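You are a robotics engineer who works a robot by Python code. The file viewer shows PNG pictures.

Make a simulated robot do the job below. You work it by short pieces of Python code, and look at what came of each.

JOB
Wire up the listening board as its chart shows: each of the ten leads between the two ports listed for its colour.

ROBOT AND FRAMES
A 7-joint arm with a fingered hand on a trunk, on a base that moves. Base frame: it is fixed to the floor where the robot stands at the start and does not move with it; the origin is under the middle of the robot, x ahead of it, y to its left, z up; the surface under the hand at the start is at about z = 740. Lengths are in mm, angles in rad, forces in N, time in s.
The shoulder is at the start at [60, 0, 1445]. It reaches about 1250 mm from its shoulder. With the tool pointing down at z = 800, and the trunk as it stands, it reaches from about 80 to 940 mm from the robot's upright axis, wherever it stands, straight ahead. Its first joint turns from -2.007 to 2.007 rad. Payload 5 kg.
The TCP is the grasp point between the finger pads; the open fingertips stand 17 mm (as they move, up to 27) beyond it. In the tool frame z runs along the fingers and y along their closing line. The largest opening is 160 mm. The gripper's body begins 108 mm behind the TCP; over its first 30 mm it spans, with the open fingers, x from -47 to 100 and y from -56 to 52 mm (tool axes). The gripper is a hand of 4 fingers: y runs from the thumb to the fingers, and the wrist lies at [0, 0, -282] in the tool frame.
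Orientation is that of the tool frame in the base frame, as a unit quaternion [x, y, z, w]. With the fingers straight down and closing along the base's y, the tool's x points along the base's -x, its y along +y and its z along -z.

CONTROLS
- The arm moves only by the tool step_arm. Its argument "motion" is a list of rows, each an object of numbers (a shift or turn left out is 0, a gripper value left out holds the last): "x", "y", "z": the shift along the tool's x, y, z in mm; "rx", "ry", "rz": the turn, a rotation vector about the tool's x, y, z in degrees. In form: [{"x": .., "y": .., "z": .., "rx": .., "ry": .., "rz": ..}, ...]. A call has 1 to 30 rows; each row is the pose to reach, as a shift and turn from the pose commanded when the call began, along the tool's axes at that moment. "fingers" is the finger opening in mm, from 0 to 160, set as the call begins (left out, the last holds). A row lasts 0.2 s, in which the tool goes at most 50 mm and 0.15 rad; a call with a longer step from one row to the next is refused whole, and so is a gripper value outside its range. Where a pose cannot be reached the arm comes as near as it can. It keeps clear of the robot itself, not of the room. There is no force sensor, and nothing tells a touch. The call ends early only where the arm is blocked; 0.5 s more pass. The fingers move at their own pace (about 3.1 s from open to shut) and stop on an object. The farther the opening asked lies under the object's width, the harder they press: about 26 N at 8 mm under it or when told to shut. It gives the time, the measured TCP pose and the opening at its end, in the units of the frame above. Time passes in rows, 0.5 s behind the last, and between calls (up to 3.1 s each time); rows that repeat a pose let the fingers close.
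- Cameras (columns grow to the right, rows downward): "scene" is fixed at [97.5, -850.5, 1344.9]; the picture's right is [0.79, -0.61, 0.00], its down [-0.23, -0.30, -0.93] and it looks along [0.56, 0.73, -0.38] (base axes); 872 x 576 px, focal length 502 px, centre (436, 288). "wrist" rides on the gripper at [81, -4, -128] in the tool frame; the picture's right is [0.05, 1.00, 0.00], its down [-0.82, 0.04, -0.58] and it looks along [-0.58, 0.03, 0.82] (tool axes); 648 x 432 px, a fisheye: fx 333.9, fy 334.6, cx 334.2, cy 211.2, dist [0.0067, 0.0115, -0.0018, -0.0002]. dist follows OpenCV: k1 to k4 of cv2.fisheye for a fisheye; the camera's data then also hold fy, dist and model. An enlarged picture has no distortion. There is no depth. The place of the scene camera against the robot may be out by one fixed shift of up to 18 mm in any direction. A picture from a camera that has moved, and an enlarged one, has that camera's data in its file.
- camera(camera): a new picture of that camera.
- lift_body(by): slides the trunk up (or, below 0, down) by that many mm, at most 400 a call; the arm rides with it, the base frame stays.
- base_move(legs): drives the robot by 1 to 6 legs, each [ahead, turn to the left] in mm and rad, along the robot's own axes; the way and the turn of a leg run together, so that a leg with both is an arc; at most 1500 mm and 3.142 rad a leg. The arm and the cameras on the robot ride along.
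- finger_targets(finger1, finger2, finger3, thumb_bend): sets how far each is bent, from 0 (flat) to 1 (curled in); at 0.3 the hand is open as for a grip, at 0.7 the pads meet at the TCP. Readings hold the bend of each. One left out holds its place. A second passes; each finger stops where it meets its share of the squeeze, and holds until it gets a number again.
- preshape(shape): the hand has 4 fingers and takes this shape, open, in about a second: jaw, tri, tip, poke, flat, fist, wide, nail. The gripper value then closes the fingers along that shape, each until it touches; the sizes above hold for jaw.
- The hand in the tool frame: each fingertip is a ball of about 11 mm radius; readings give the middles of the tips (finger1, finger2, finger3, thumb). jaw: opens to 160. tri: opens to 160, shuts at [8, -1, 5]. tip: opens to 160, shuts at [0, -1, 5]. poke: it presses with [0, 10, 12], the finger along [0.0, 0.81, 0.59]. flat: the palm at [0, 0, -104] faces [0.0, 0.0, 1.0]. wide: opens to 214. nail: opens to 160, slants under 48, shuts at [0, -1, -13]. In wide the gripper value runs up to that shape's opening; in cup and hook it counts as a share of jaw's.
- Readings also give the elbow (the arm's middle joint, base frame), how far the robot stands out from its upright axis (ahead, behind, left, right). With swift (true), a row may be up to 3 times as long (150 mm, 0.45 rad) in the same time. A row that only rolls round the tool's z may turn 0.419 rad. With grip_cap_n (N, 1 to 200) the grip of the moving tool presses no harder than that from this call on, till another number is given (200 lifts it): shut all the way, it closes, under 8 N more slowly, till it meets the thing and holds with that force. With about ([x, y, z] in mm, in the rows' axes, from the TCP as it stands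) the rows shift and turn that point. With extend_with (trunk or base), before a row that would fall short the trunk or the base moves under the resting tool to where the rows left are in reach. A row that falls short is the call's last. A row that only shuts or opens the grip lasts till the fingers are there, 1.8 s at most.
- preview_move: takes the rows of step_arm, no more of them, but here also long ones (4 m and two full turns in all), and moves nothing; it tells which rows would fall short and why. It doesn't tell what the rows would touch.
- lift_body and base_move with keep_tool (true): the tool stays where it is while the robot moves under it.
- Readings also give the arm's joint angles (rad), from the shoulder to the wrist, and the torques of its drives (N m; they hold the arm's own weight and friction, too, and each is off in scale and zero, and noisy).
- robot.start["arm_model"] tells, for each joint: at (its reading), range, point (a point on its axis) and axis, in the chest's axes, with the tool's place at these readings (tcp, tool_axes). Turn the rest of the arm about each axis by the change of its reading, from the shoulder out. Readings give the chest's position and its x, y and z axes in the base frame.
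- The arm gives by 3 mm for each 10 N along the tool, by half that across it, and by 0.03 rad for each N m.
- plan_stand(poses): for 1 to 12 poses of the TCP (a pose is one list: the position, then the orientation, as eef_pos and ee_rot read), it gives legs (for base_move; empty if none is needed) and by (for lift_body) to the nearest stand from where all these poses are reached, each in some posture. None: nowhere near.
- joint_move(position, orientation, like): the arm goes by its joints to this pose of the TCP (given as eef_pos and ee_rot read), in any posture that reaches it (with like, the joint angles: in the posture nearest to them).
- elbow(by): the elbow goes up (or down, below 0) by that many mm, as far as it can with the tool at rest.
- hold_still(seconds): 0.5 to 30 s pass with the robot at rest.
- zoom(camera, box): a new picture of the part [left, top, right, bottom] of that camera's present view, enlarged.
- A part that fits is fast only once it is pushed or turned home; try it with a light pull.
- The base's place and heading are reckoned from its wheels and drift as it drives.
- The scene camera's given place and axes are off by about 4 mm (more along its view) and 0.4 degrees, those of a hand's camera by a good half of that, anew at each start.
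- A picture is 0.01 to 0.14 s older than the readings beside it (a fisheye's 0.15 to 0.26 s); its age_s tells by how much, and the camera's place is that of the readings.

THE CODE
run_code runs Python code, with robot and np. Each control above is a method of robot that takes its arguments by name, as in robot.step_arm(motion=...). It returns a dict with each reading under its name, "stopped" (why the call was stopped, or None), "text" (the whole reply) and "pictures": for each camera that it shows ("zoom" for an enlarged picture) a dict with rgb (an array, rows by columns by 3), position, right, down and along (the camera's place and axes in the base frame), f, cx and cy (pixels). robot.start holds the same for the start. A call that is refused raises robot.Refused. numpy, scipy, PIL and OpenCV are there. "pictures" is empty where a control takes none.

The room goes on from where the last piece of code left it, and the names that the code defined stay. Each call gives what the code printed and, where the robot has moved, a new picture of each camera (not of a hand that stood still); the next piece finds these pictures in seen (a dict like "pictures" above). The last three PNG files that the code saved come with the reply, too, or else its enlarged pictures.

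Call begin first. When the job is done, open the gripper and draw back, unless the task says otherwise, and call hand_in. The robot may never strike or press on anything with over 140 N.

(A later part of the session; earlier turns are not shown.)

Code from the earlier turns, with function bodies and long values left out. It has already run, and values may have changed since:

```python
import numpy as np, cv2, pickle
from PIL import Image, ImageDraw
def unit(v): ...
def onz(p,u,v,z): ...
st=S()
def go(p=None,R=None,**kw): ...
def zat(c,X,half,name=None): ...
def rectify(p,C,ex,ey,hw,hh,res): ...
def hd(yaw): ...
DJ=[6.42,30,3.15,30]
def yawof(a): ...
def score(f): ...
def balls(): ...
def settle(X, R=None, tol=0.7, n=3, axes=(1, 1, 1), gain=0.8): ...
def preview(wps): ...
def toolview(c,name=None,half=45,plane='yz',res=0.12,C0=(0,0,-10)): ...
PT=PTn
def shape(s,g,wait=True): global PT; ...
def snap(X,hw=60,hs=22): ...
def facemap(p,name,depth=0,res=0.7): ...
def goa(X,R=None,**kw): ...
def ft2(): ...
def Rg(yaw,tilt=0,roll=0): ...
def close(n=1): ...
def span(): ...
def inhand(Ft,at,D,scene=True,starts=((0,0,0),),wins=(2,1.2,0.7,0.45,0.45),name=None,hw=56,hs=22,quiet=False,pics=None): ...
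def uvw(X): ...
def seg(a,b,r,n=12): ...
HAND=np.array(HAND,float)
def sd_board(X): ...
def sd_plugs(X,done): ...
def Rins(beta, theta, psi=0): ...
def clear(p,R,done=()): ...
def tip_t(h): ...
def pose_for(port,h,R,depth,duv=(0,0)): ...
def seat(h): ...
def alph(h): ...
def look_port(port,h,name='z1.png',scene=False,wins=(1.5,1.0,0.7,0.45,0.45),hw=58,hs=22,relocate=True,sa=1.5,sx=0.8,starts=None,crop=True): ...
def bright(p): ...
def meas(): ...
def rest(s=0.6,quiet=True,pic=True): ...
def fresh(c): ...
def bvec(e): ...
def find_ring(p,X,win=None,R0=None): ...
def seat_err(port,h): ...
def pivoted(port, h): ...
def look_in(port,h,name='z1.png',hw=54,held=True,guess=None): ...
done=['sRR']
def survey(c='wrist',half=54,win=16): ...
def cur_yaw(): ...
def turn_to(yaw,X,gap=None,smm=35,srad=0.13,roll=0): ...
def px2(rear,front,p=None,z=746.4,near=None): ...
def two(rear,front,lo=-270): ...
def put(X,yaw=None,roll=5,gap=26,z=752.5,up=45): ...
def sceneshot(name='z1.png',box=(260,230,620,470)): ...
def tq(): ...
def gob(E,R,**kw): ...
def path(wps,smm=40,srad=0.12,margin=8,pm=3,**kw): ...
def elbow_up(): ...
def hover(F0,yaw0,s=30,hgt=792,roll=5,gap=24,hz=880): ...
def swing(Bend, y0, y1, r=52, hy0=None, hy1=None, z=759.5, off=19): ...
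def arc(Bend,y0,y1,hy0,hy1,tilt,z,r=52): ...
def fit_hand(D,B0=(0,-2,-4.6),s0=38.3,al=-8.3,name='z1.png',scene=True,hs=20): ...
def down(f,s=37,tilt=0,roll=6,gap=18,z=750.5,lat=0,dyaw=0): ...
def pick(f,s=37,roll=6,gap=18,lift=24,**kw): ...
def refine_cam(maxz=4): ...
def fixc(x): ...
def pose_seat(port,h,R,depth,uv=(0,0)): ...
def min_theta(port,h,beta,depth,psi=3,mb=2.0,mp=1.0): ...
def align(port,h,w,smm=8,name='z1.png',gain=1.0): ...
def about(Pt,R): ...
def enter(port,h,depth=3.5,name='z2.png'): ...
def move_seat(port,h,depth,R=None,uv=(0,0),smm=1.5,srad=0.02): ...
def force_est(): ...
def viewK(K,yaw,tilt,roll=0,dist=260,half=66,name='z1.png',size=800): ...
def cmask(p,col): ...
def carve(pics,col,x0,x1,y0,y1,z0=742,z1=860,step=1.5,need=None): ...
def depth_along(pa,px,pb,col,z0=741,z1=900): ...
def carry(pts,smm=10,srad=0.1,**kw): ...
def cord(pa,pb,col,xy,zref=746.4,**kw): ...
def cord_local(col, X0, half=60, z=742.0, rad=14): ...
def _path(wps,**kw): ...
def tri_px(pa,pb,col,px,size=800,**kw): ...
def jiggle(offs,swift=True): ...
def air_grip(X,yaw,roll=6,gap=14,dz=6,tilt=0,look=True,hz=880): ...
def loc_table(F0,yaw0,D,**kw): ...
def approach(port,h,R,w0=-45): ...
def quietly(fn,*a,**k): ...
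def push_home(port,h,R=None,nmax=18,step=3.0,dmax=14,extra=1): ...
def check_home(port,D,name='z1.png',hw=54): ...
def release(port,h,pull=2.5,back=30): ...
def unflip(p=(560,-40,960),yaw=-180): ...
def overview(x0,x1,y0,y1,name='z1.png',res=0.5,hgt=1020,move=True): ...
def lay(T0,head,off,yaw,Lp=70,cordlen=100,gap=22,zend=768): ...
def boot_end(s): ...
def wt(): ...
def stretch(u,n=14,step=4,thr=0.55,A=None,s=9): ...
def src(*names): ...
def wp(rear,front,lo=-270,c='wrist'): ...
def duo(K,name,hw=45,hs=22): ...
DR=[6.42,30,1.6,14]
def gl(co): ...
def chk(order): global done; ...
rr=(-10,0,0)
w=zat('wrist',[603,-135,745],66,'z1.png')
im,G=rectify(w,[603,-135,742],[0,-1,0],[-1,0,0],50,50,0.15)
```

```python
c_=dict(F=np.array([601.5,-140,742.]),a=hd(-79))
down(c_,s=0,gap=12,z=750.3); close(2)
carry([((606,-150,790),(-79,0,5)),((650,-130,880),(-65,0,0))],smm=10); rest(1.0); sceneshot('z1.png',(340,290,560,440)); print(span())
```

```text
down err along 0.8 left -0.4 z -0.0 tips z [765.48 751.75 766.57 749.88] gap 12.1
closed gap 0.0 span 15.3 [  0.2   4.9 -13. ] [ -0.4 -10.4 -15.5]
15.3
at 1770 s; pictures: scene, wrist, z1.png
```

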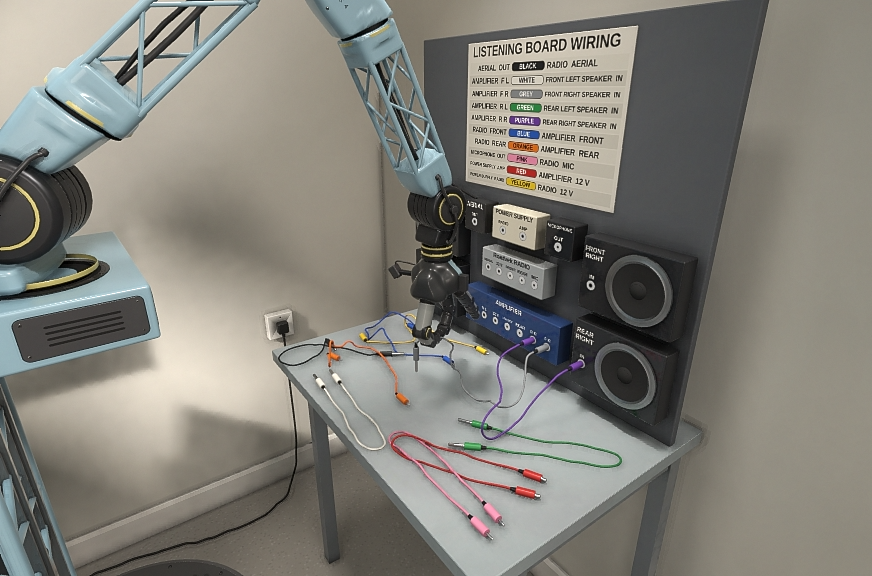

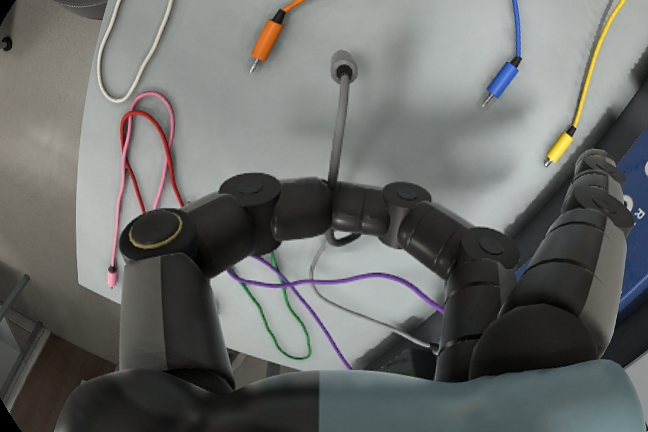

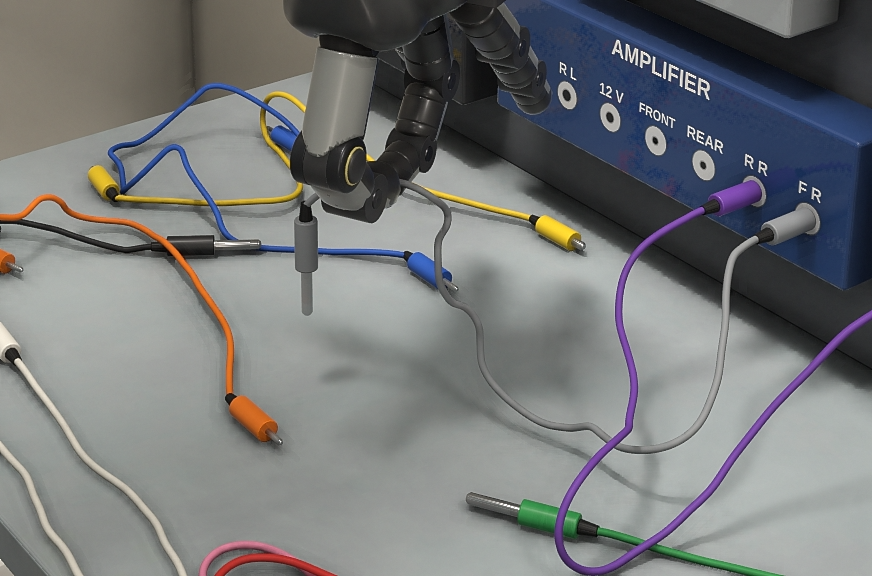

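```python
rr=(-65,0,0); uu=hd(-65); Q0=np.array([660,-66,0.])
carry([(Q0+[0,0,850],rr),(Q0+uu*6+[0,0,834],rr),(Q0+uu*40+[0,0,818],rr),(Q0+uu*70+[0,0,790],rr),(Q0+uu*88+[0,0,762],rr),(Q0+uu*98+[0,0,755],(-65,0,5))],smm=10)
go(fingers=20,quiet=True); go(st.p+[0,0,60],smm=15,quiet=True); rest()
```

```text
at 1779 s; pictures: scene, wrist
```

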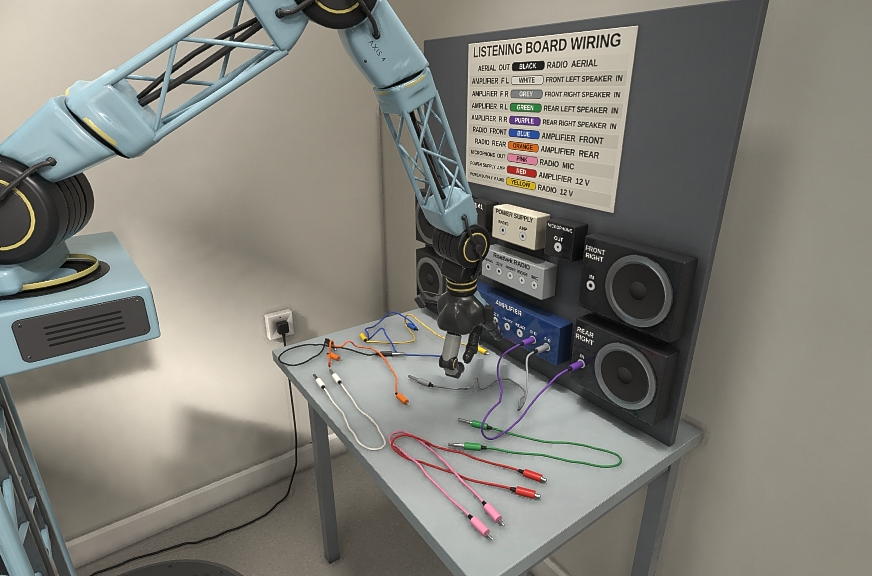

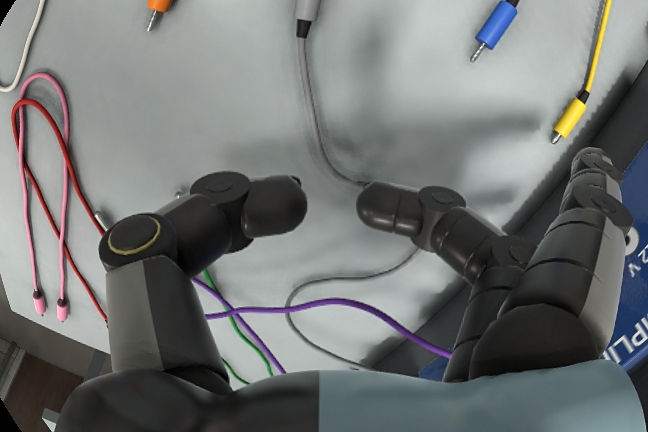

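```python
def wp2(bootend,onaxis,lo=-285,c='wrist'):
    p=seen[c]; A=onz(p,*bootend,746.4); B=onz(p,*onaxis,746.4); a_=unit(B-A); y=(yawof(a_)-lo)%360+lo; F=A+40*a_; print('F',F,'yaw',y); return F,y
def locate(F0,y0,D,hgt=792,name='z1.png'):
    shape('nail',None); hover(F0,y0,s=30,hgt=hgt); f=loc_table(F0,y0,D); print(f['F'],'%.1f'%yawof(f['a']),f['inl']); Image.fromarray(f['ov']).save(name); return f
F0,y0=wp2((301,37),(309,0))
f=locate(F0,y0,DJ)
```

```text
F [652.19 -66.1  746.4 ] yaw -255.04426713241367
q [-0.26, 1.007, -0.522, 1.857, 0.803, 0.59, 2.094]
plug F [650.17 -67.84 746.4 ] yaw -253.4 pitch -0.1 [[41, 20, 10, 1, 5]]
plug F [650.17 -67.84 746.4 ] yaw 106.6 pitch -0.1 [[41, 20, 10, 1, 5]]
[650.17 -67.84 746.4 ] 106.6 [[41, 20, 10, 1, 5]]
at 1791 s; pictures: scene, wrist, z1.png
```

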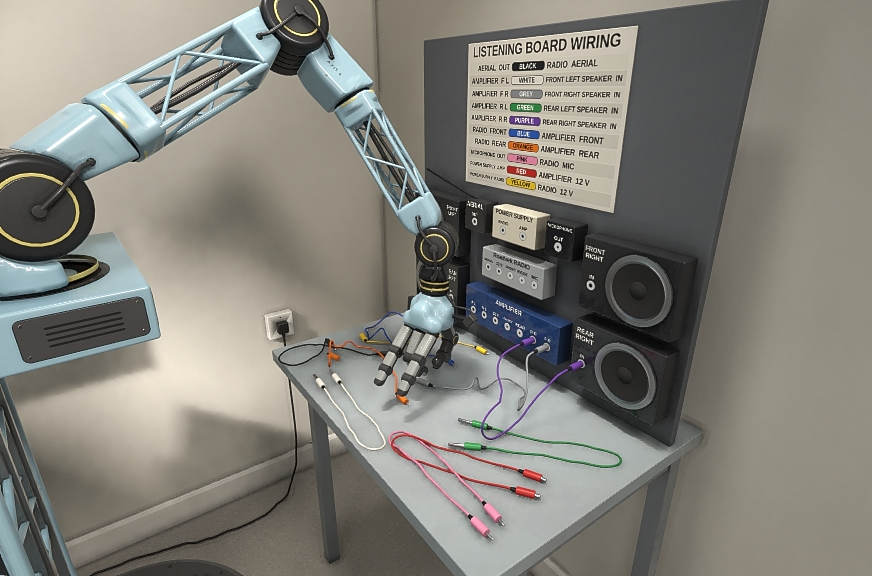

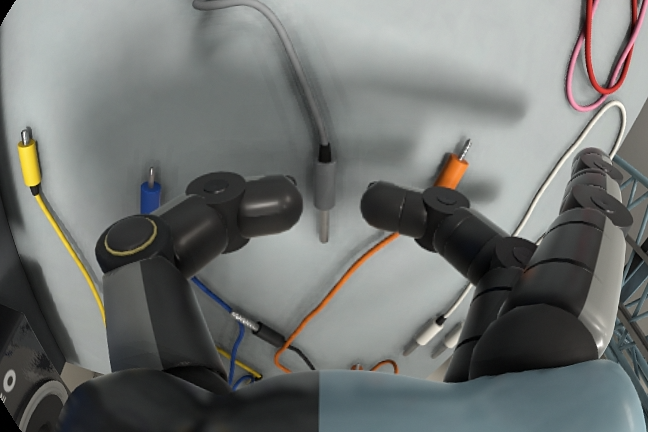

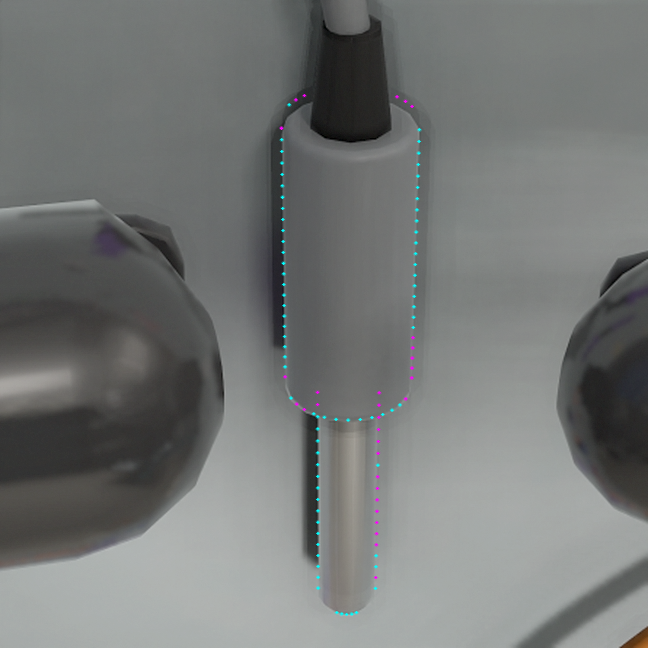

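```python
pick(f,s=37,gap=18)
carry([((655,-120,880),(-250,0,5)),((650,-170,1000),(-200,0,0)),((650,-220,1040),(-130,0,0)),((670,-270,1040),(-70,0,0)),((700,-320,1030),(-40,-5,-10))],smm=20,srad=0.12)
rest(); sceneshot('z2.png',(420,230,640,450)); h=fit_hand(DJ)
port='sFR'
for b_ in (-20,-10,0,10): print(b_,[min_theta(port,h,b_,d) for d in (0,8,30)])
```

```text
down err along -2.2 left -1.3 z -0.2 tips z [765.72 752.04 765.86 750.11] gap 17.6
closed gap 0.0 span 22.8 [ -0.2   8.3 -10.6] [  0.2 -14.5 -13.7]
span 22.8
seat [-2.47 -3.28] s 40.0 alpha -10.4 side 0.2 [[32, 24, 0, 0, 0], [29, 36, 13, 1, 4]] span 21.6
-20 [(np.float64(-4.0), array([  2.5, 116.9, 222.7])), (np.float64(-3.0), array([  3. , 117.3, 223.1])), (np.float64(5.0), array([  3.5, 117.7, 222.3]))]
-10 [(np.float64(-9.0), array([  2.5, 136.8, 242.8])), (np.float64(-6.0), array([  4. , 138.1, 244. ])), (np.float64(2.0), array([  2.6, 138.8, 245.8]))]
0 [(np.float64(-9.0), array([  2.5, 159.3, 265.3])), (np.float64(-7.0), array([  4.2, 159.9, 266.1])), (np.float64(1.0), array([  2.9, 159.1, 266.5]))]
10 [(np.float64(-9.0), array([  2.5, 158.6, 263.3])), (np.float64(-7.0), array([  4.2, 157.7, 263.4])), (np.float64(1.0), array([  3.4, 156.9, 263.8]))]
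at 1809 s; pictures: scene, wrist, z2.png, z1.png
```

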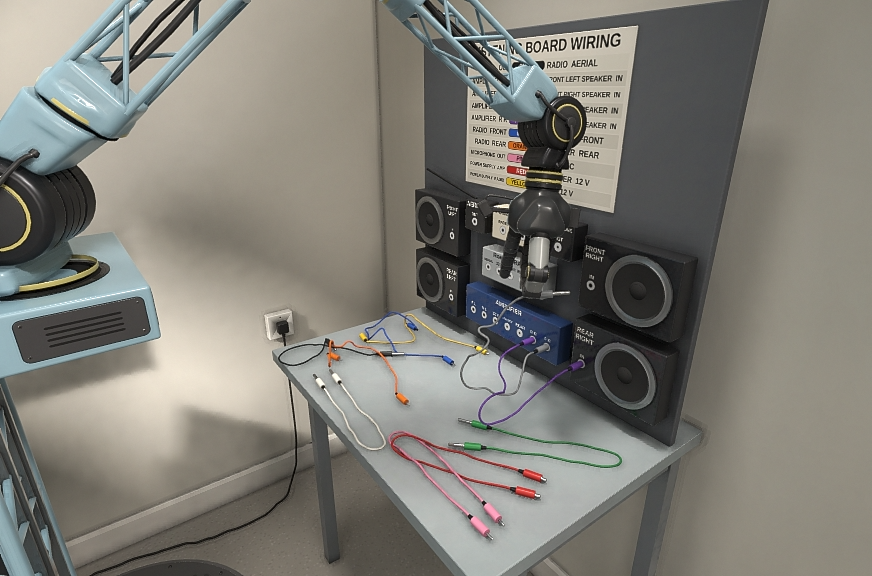

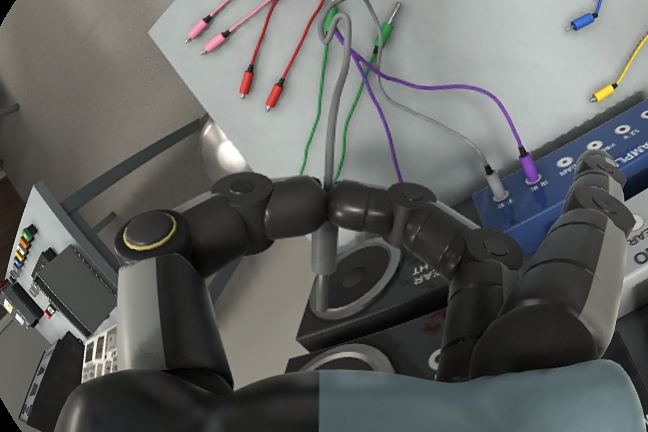

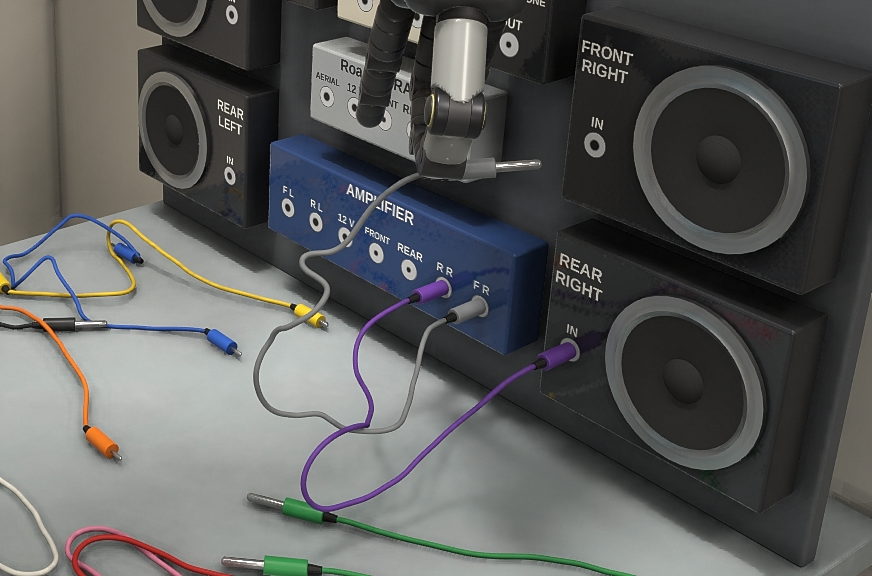

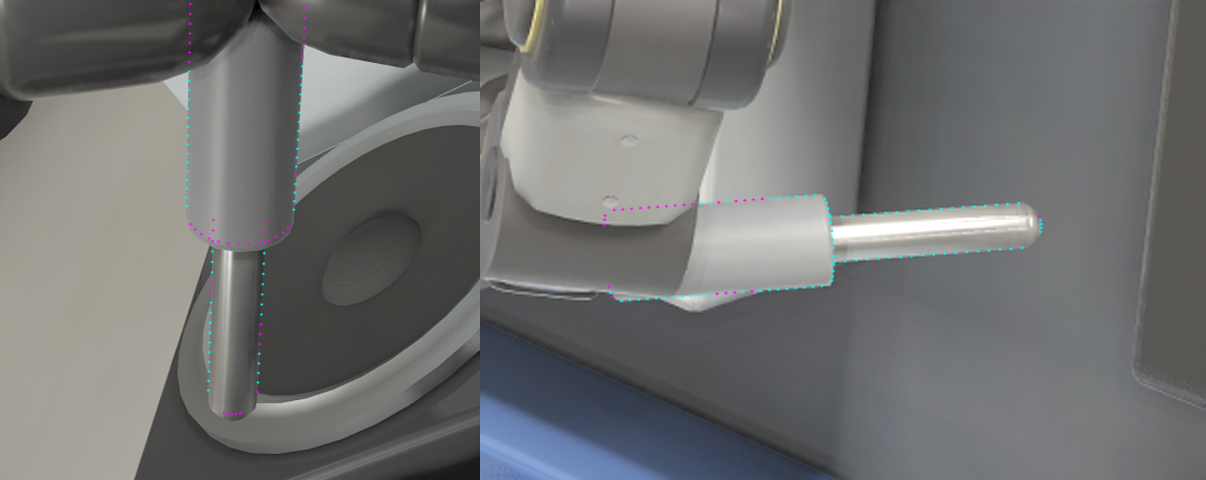

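```python
h=fit_hand(DJ,s0=41,al=-10,name='z2.png'); beta=0
h=approach(port,h,Rins(beta,-5,3)); print(h['e'])
```

```text
seat [-2.47 -3.28] s 40.0 alpha -10.4 side 0.2 [[32, 28, 0, 0, 0], [31, 36, 12, 0, 2]] span 21.6
ring 17.80/97 tip-port u,v,w [  1.94   0.3  -44.69] axis u,v deg [-3.05  5.8 ] | seat [-2.48 -3.3 ] s 40.9 alpha -10.6 side 0.2 shift [ 0.45 -0.45  0.11] [[19, 30, 13, 0, 4]] span 21.6
ring 17.60/120 tip-port u,v,w [ -0.55  -1.96 -13.29] axis u,v deg [-2.83  5.32] | seat [-2.37 -3.31] s 41.0 alpha -10.4 side 0.1 shift [ 0.52 -0.9  -0.92] [[35, 21, 13, 0, 5]] span 21.6
ring 17.79/105 tip-port u,v,w [ 0.22  0.23 -3.32] axis u,v deg [-2.91  5.33] | seat [-2.42 -3.32] s 41.0 alpha -10.4 side 0.2 shift [-0.04 -0.92  0.03] [[34, 25, 13, 0, 5]] span 21.6
[ 0.22  0.23 -3.32]
at 1815 s; pictures: scene, wrist, z2.png, z1.png
```

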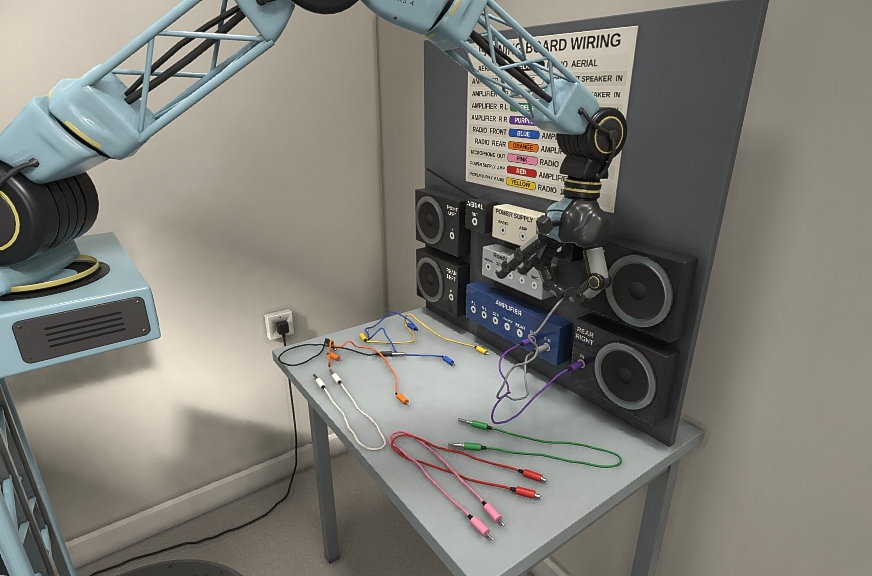

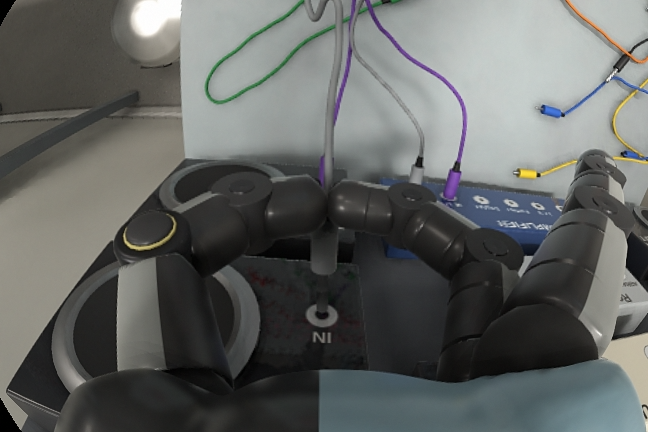

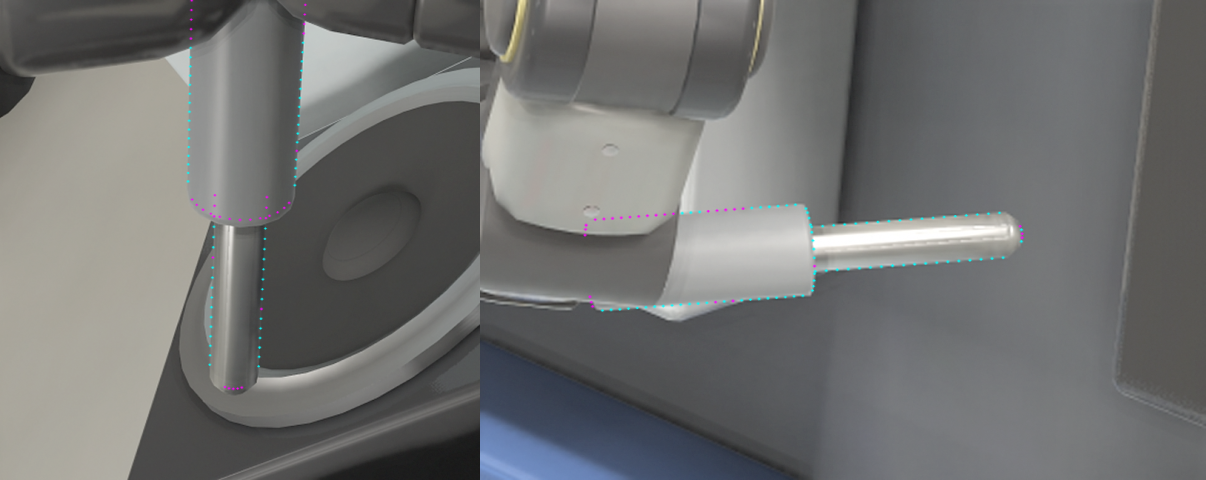

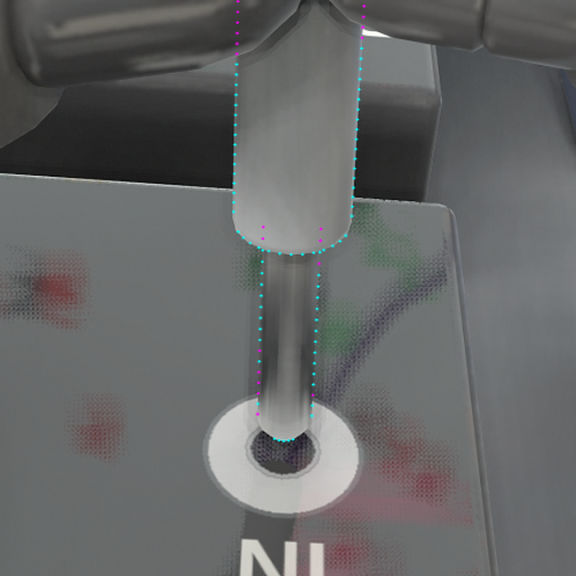

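```python
g=enter(port,h); print(g['e'])
if g['e'][2]>2.0:
    h=g; move_seat(port,h,8,R=Rins(beta,-3,3)); rest(); g=look_in(port,h,name='z3.png'); tq()
    if g['gapw']<24:
        g=push_home(port,h,R=Rins(beta,4,3))
        if g['ok']:
            r=release(port,h); done.append(port)
print(done)
```

```text
ring 17.73/105 tip-port u,v,w [-0.07  1.02  3.88] axis u,v deg [-2.89  5.9 ] | seat [-2.48 -3.32] s 40.6 alpha -11.0 side 0.1 shift [ 0.92  1.85 -0.23] [[34, 27, 13, 0, 0]] span 21.6
[-1.16, -46.24, 5.49, -12.36, -0.21, 0.2, -0.22] defl [-0.27 -0.47 -3.28] span 21.6
[-0.07  1.02  3.88]
ring 107 body gap 22.9 axis u,v deg [ 0.13 -2.4 ] seat u,v,w [ -0.13   2.04 -64.6 ] s 41.7 [[30, 0, 12, 0, 0]] span 21.6
[-1.92, -45.84, 5.57, -13.33, -0.26, 0.11, -0.2] defl [-2.5  -0.85 -0.34] span 21.6
start gap 21.3 axis [-0.04  1.16] [[31, 0, 13, 0, 0]]
gap 18.6 give 0.1 seat [ -0.24  -0.9  -59.04] tq 0.5 clear [ 25.7 160.4] inl [29, 13] span 21.6
gap 17.8 give 1.0 seat [  0.28   0.57 -56.96] tq 0.9 clear [ 23.6 161. ] inl [26, 13] span 22.0
gap 14.2 give -0.7 seat [ -0.56  -0.42 -52.27] tq 0.7 clear [ 19.2 160.2] inl [24, 12] span 21.4
gap 12.8 give 1.1 seat [  0.02   0.16 -51.1 ] tq 0.9 clear [ 18.  160.5] inl [25, 11] span 21.4
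gap 11.3 give 2.0 seat [  0.43  -0.16 -49.02] tq 1.8 clear [ 15.3 159.4] inl [24, 10] span 21.4
gap 8.5 give 4.7 seat [  0.95   0.48 -48.7 ] tq 3.0 clear [ 15.1 159.8] inl [28, 7] span 21.1
gap 7.0 give 3.2 seat [  0.61  -0.34 -44.27] tq 3.3 clear [ 10.5 160.4] inl [24, 12] span 21.1
gap 4.1 give 3.1 seat [  0.14  -0.76 -41.12] tq 3.2 clear [  7.1 160.9] inl [24, 12] span 21.1
gap 2.1 give 3.9 seat [ -0.19  -0.35 -38.96] tq 3.6 clear [  4.8 160.1] inl [23, 13] span 21.1
gap -0.2 give 5.5 seat [  0.24   1.03 -37.52] tq 4.1 clear [  3.6 160.7] inl [22, 12] span 23.0
gap -0.2 give 7.4 seat [  0.32   0.81 -37.44] tq 5.1 clear [  3.4 160.5] inl [21, 11] span 23.0
light pull: tq 0.7 gap -0.2
sFR ring 88 gap -0.58 [[45, 0, 10, 6, 0]]
['sRR', 'aFR', 'aRR', 'sFR']
at 1844 s; pictures: scene, wrist, z2.png, z3.png, z1.png
```

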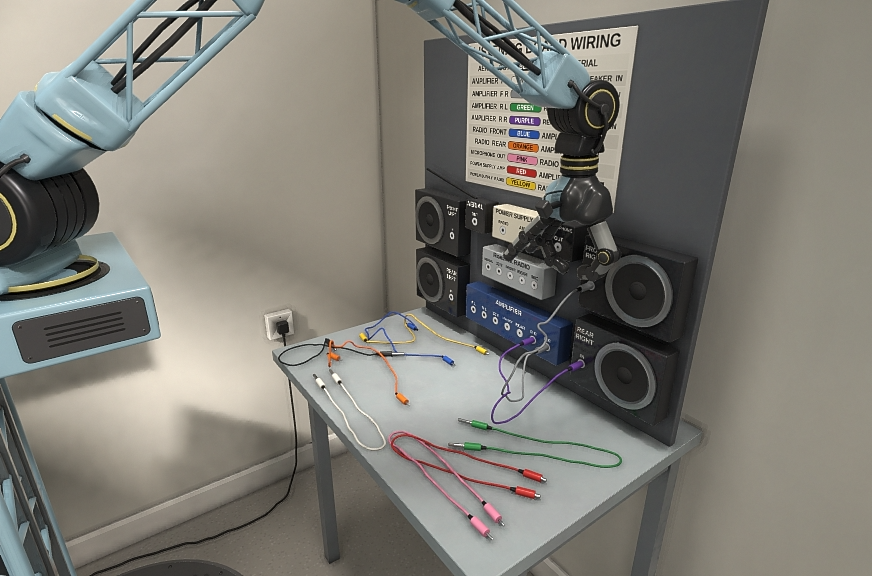

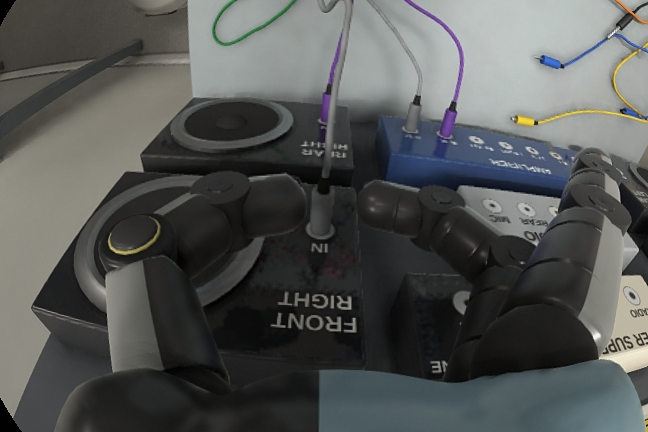

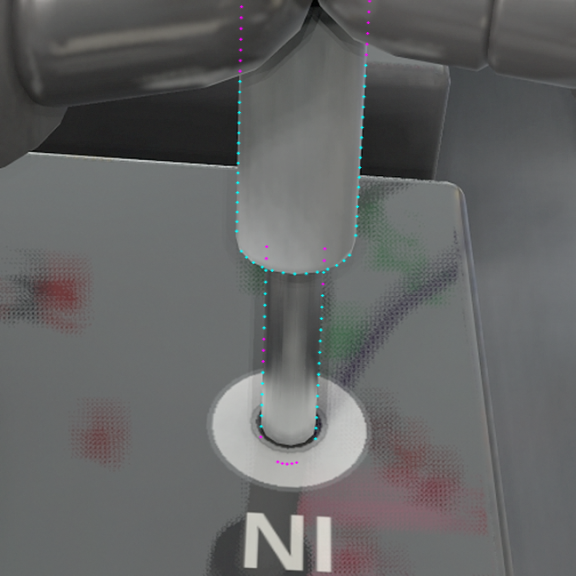

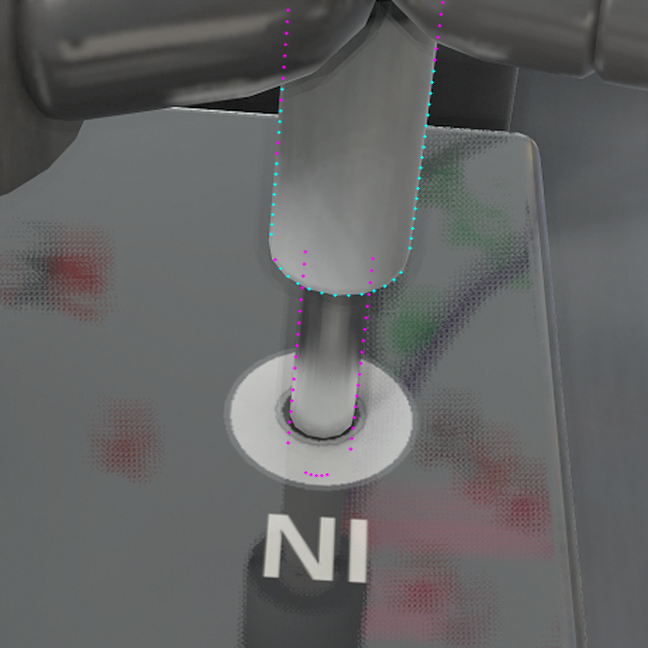

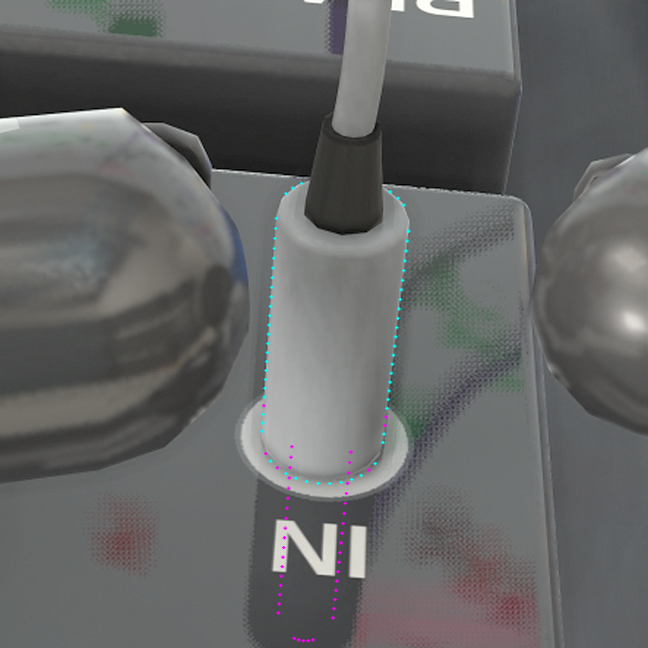

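```python
go(st.p+[-110,0,20],quiet=True)
z=overview(440,780,-520,-140,res=0.4,hgt=980)
sceneshot('z2.png',(375,405,575,555))
```

```text
at 1855 s; pictures: scene, wrist, z1.png, z2.png
```

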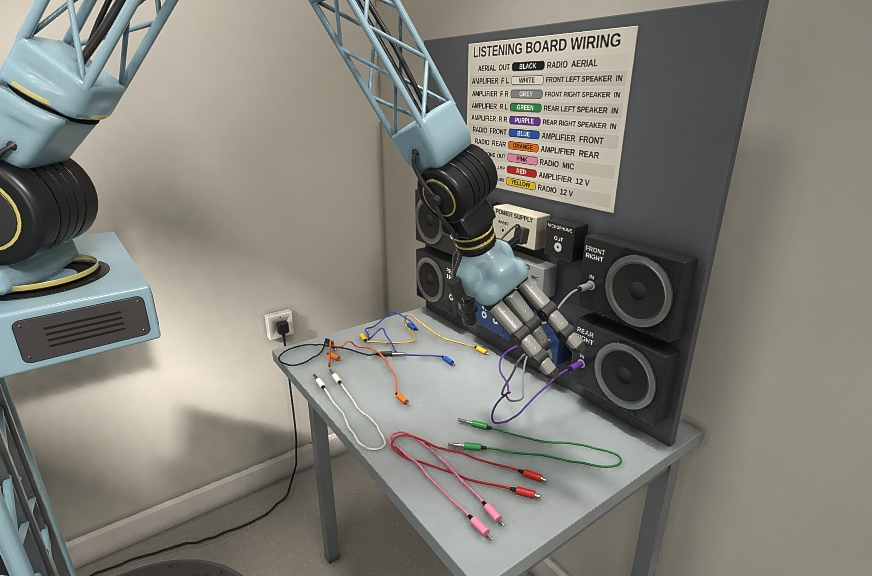

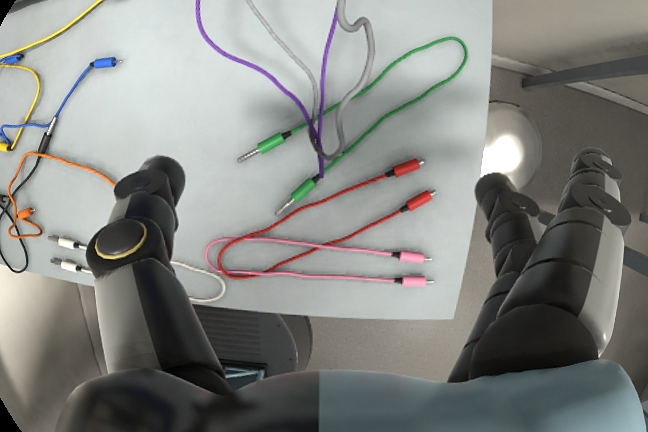

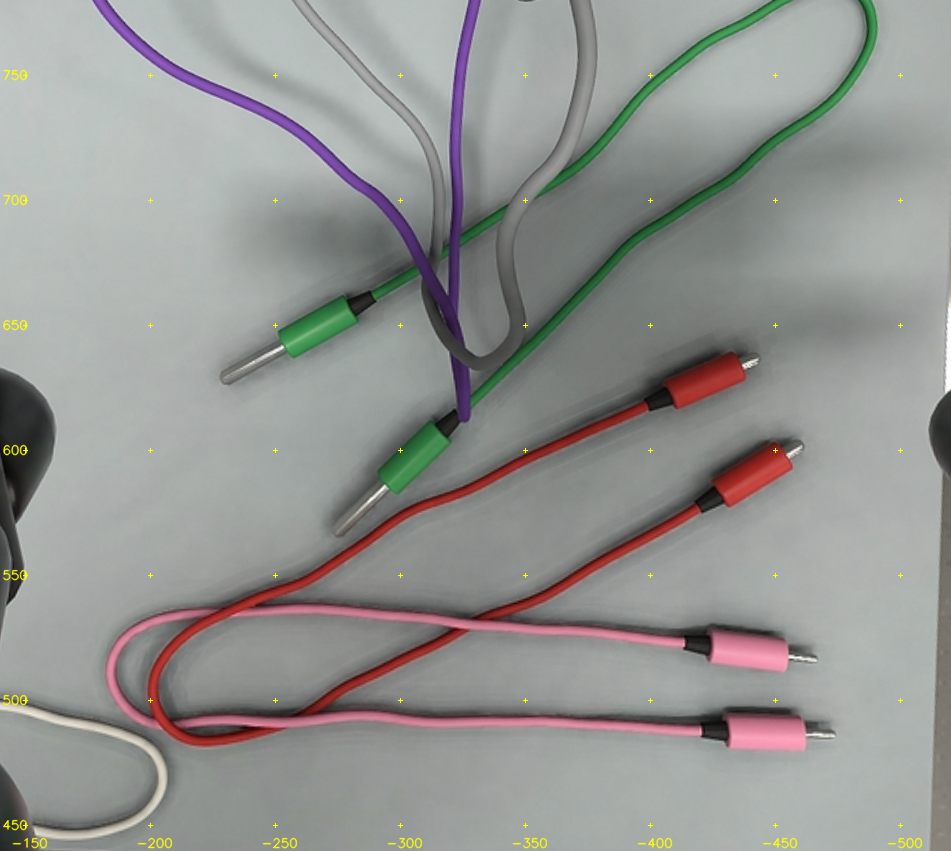

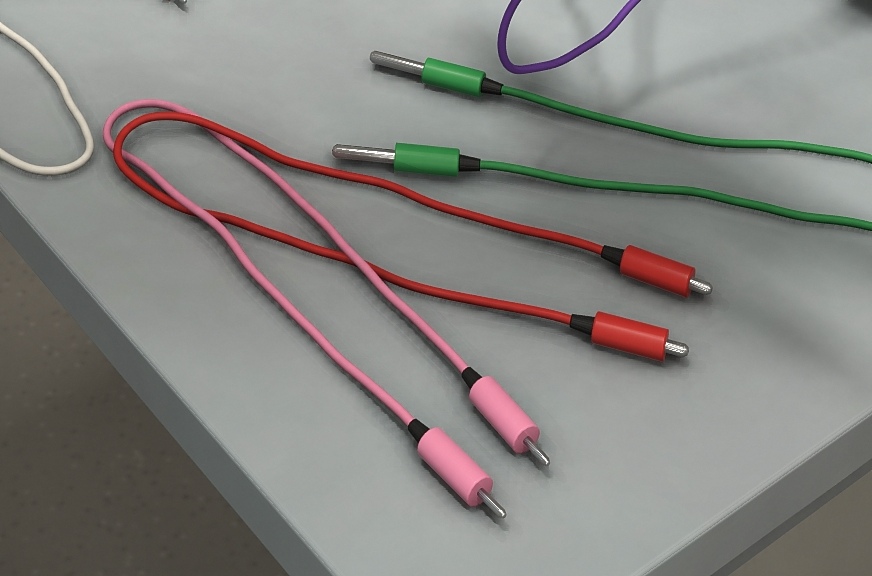

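```python
print(type(HAND),np.shape(HAND)); H=np.array(HAND)
for roll_ in (6,0,-4):
    R=Rg(-92,0,roll_); Pw=(H[:,:3]-PT)@R.T+[0,0,750.5]
    m=Pw[:,2]-(H[:,3] if H.shape[1]>3 else 0)<775
    print(roll_,[(int(p[0]),int(p[1]),round(float(p[2]-740-(r_[3] if H.shape[1]>3 else 0)),1)) for p,r_ in zip(Pw[m],H[m])][:40])
```

```text
<class 'numpy.ndarray'> (102, 4)
6 [(104, -33, 32.2), (110, -33, 26.5), (117, -34, 20.8), (123, -34, 15.1), (106, 26, 32.2), (113, 26, 26.5), (119, 25, 20.8), (125, 25, 15.1), (13, 0, 0.9), (19, 0, 3.1), (26, 0, 5.3), (33, -1, 7.5), (39, -1, 9.7), (39, -1, 9.7), (43, -1, 18.1), (46, -1, 26.6), (50, -1, 35.0), (-14, 0, -2.0), (-20, 0, -1.2), (-27, 0, -0.3), (-33, 1, 0.5), (-40, 1, 1.3), (-40, 1, -0.7), (-46, 1, 6.7), (-52, 1, 14.1), (-59, 2, 21.5), (-65, 2, 28.9), (-65, 2, 26.9)]
0 [(96, -33, 33.7), (101, -33, 27.3), (107, -33, 21.0), (113, -33, 14.7), (118, -34, 8.3), (124, -34, 2.0), (98, 26, 33.7), (104, 26, 27.3), (109, 26, 21.0), (115, 25, 14.7), (120, 25, 8.3), (126, 25, 2.0), (13, 0, -0.5), (20, 0, 1.0), (26, 0, 2.5), (33, -1, 4.0), (40, -1, 5.5), (40, -1, 5.5), (44, -1, 13.5), (49, -1, 21.5), (53, -1, 29.5), (-14, 0, -0.5), (-20, 0, 1.0), (-26, 0, 2.5), (-33, 1, 4.0), (-39, 1, 5.5), (-39, 1, 3.5), (-44, 1, 11.5), (-50, 1, 19.5), (-55, 1, 27.5), (-61, 2, 33.5)]
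-4 [(93, -33, 33.5), (98, -33, 26.8), (103, -33, 20.1), (108, -33, 13.4), (113, -33, 6.7), (119, -34, -0.1), (124, -34, -6.8), (95, 26, 33.5), (100, 26, 26.8), (105, 26, 20.1), (110, 26, 13.4), (116, 25, 6.7), (121, 25, -0.1), (126, 25, -6.8), (13, 0, -1.4), (20, 0, -0.4), (27, 0, 0.6), (33, -1, 1.6), (40, -1, 2.7), (40, -1, 2.7), (45, -1, 10.3), (50, -1, 18.0), (55, -1, 25.7), (60, -2, 33.3), (60, -2, 33.3), (-14, 0, 0.5), (-20, 0, 2.4), (-26, 0, 4.4), (-32, 1, 6.3), (-38, 1, 8.2), (-38, 1, 6.2), (-43, 1, 14.6), (-48, 1, 23.0), (-53, 1, 31.3)]
at 1855 s; pictures: none, as the robot has not moved
```

```python
shape('nail',14)
hover((491,-362),-91,s=0,gap=14,hgt=800)
c_=cord_local('pink',(491,-362))
down(c_,s=0,gap=12,z=750.2); close(2)
carry([((494,-385,775),(-91,0,5)),((505,-460,815),(-91,0,5))],smm=8); rest(); sceneshot('z1.png',(375,405,575,555)); print(span())
```

```text
q [0.775, 0.841, 0.056, 2.075, 0.106, 0.161, -0.826]
cord at [ 489.18 -361.91] yaw -92.9 width 3.2
down err along 1.2 left -0.7 z 0.1 tips z [765.99 751.98 765.43 749.8 ] gap 12.7
closed gap 0.0 span 17.2 [  0.1   6.2 -11.1] [ -0.5 -11.  -14. ]
18.0
at 1875 s; pictures: scene, wrist, z1.png
```

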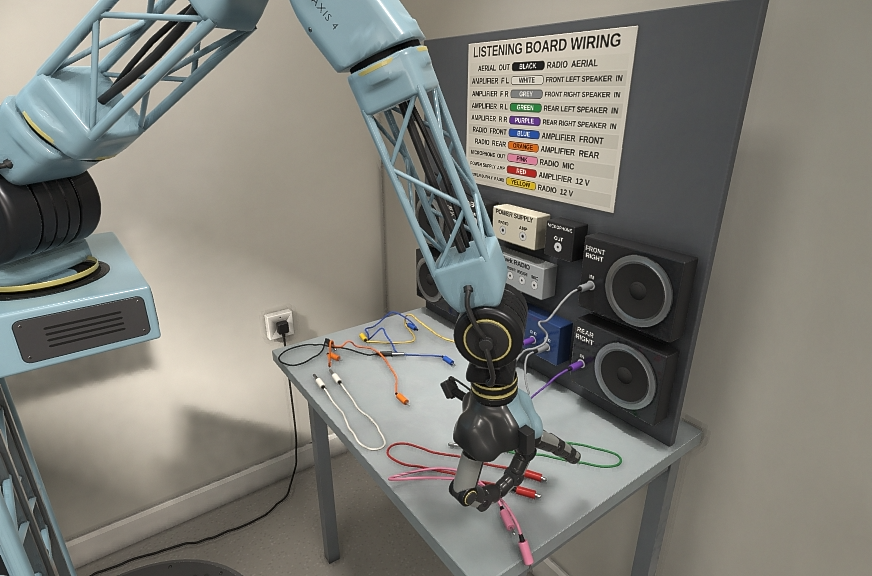

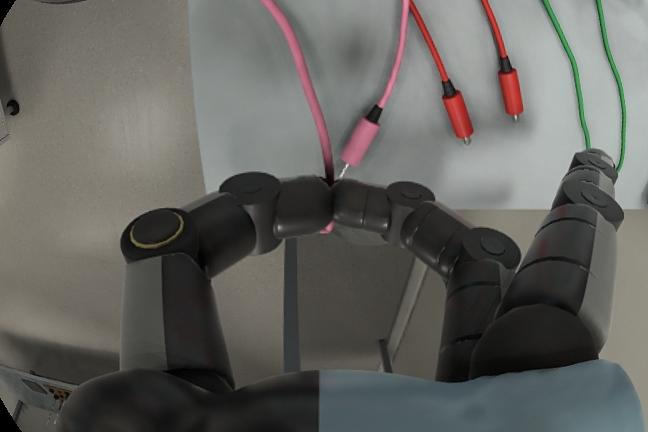

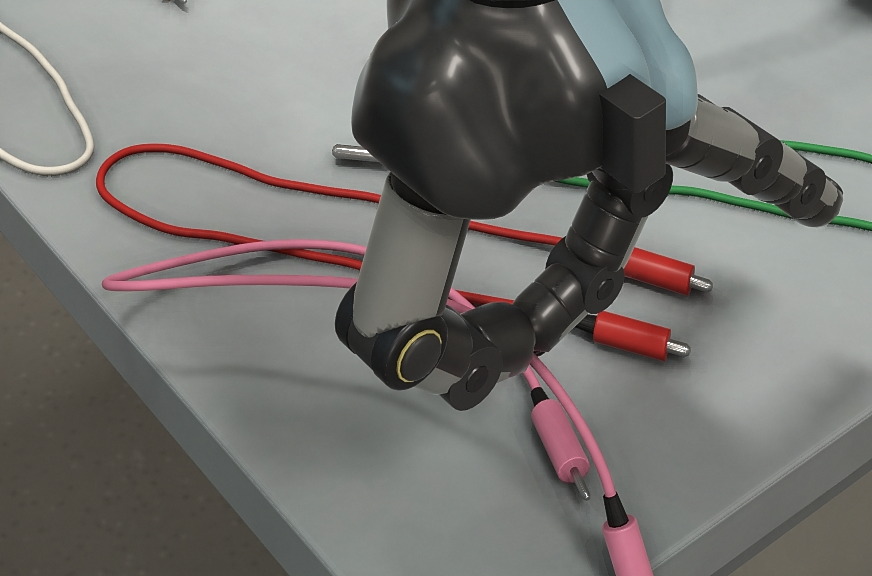

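```python
rr=(-91,0,0); uu=hd(89); Q0=np.array([470,-372,0.])
carry([((500,-455,850),rr),(Q0+[0,0,850],rr)],smm=10); rest(1.0); sceneshot('z2.png',(375,405,575,555))
carry([(Q0+uu*8+[0,0,822],rr),(Q0+uu*40+[0,0,805],rr),(Q0+uu*65+[0,0,780],rr),(Q0+uu*80+[0,0,762],rr),(Q0+uu*92+[0,0,757],(-91,0,5))],smm=10)
go(fingers=16,quiet=True); go(st.p+[0,0,90],smm=15,quiet=True); rest()
overview(430,700,-520,-140,res=0.45,hgt=950)
```

```text
at 1892 s; pictures: scene, wrist, z2.png, z1.png
```

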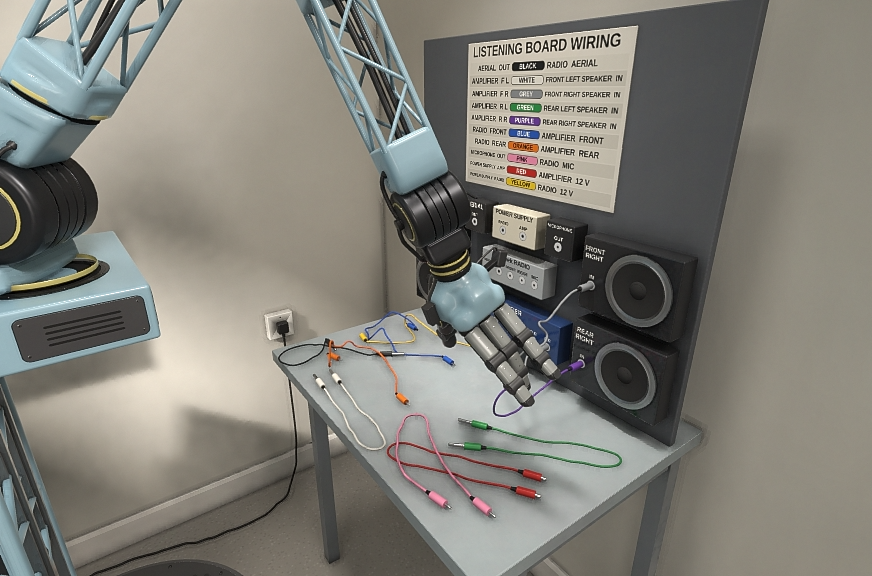

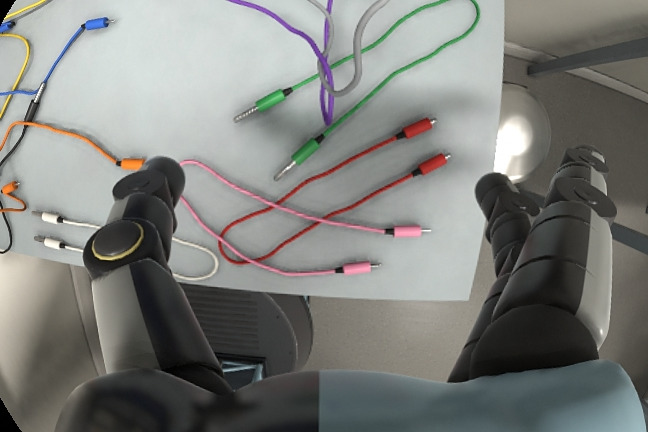

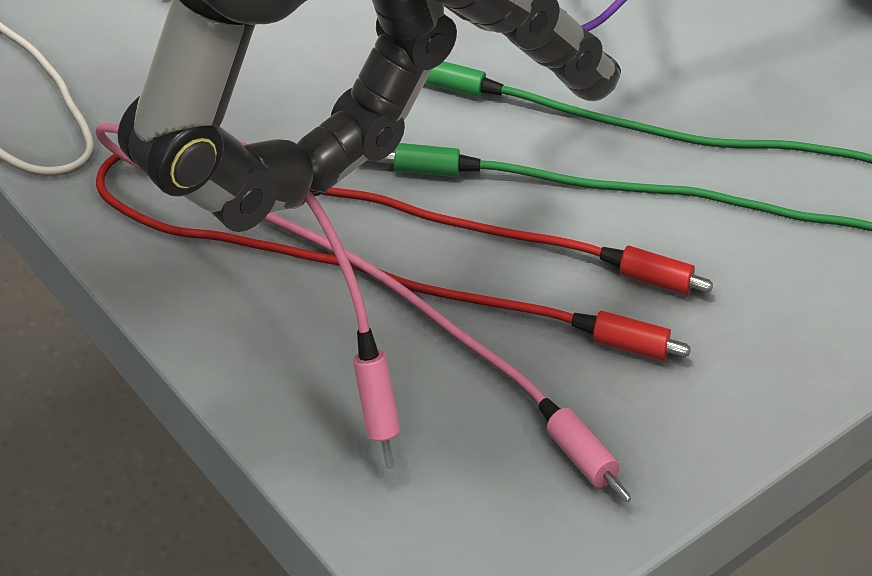

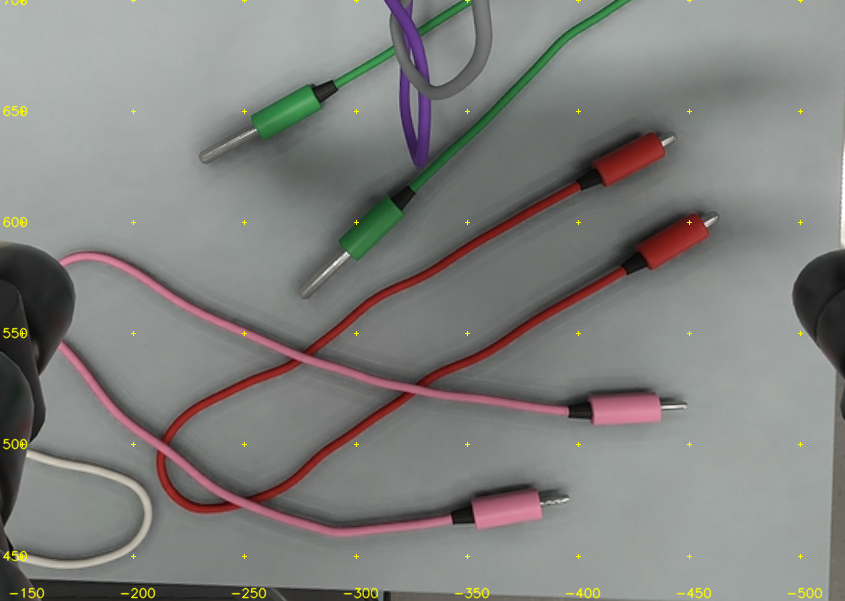

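```python
F0,y0=two((469,-353),(474,-383))
f=locate(F0,y0,DR)
```

```text
q [0.787, 0.846, 0.045, 2.121, 0.274, 0.127, -1.189]
plug F [ 473.66 -381.06  746.38] yaw -79.6 pitch -0.1 [[48, 20, 13, 0, 4]]
[ 473.66 -381.06  746.38] -79.6 [[48, 20, 13, 0, 4]]
at 1898 s; pictures: scene, wrist, z1.png
```

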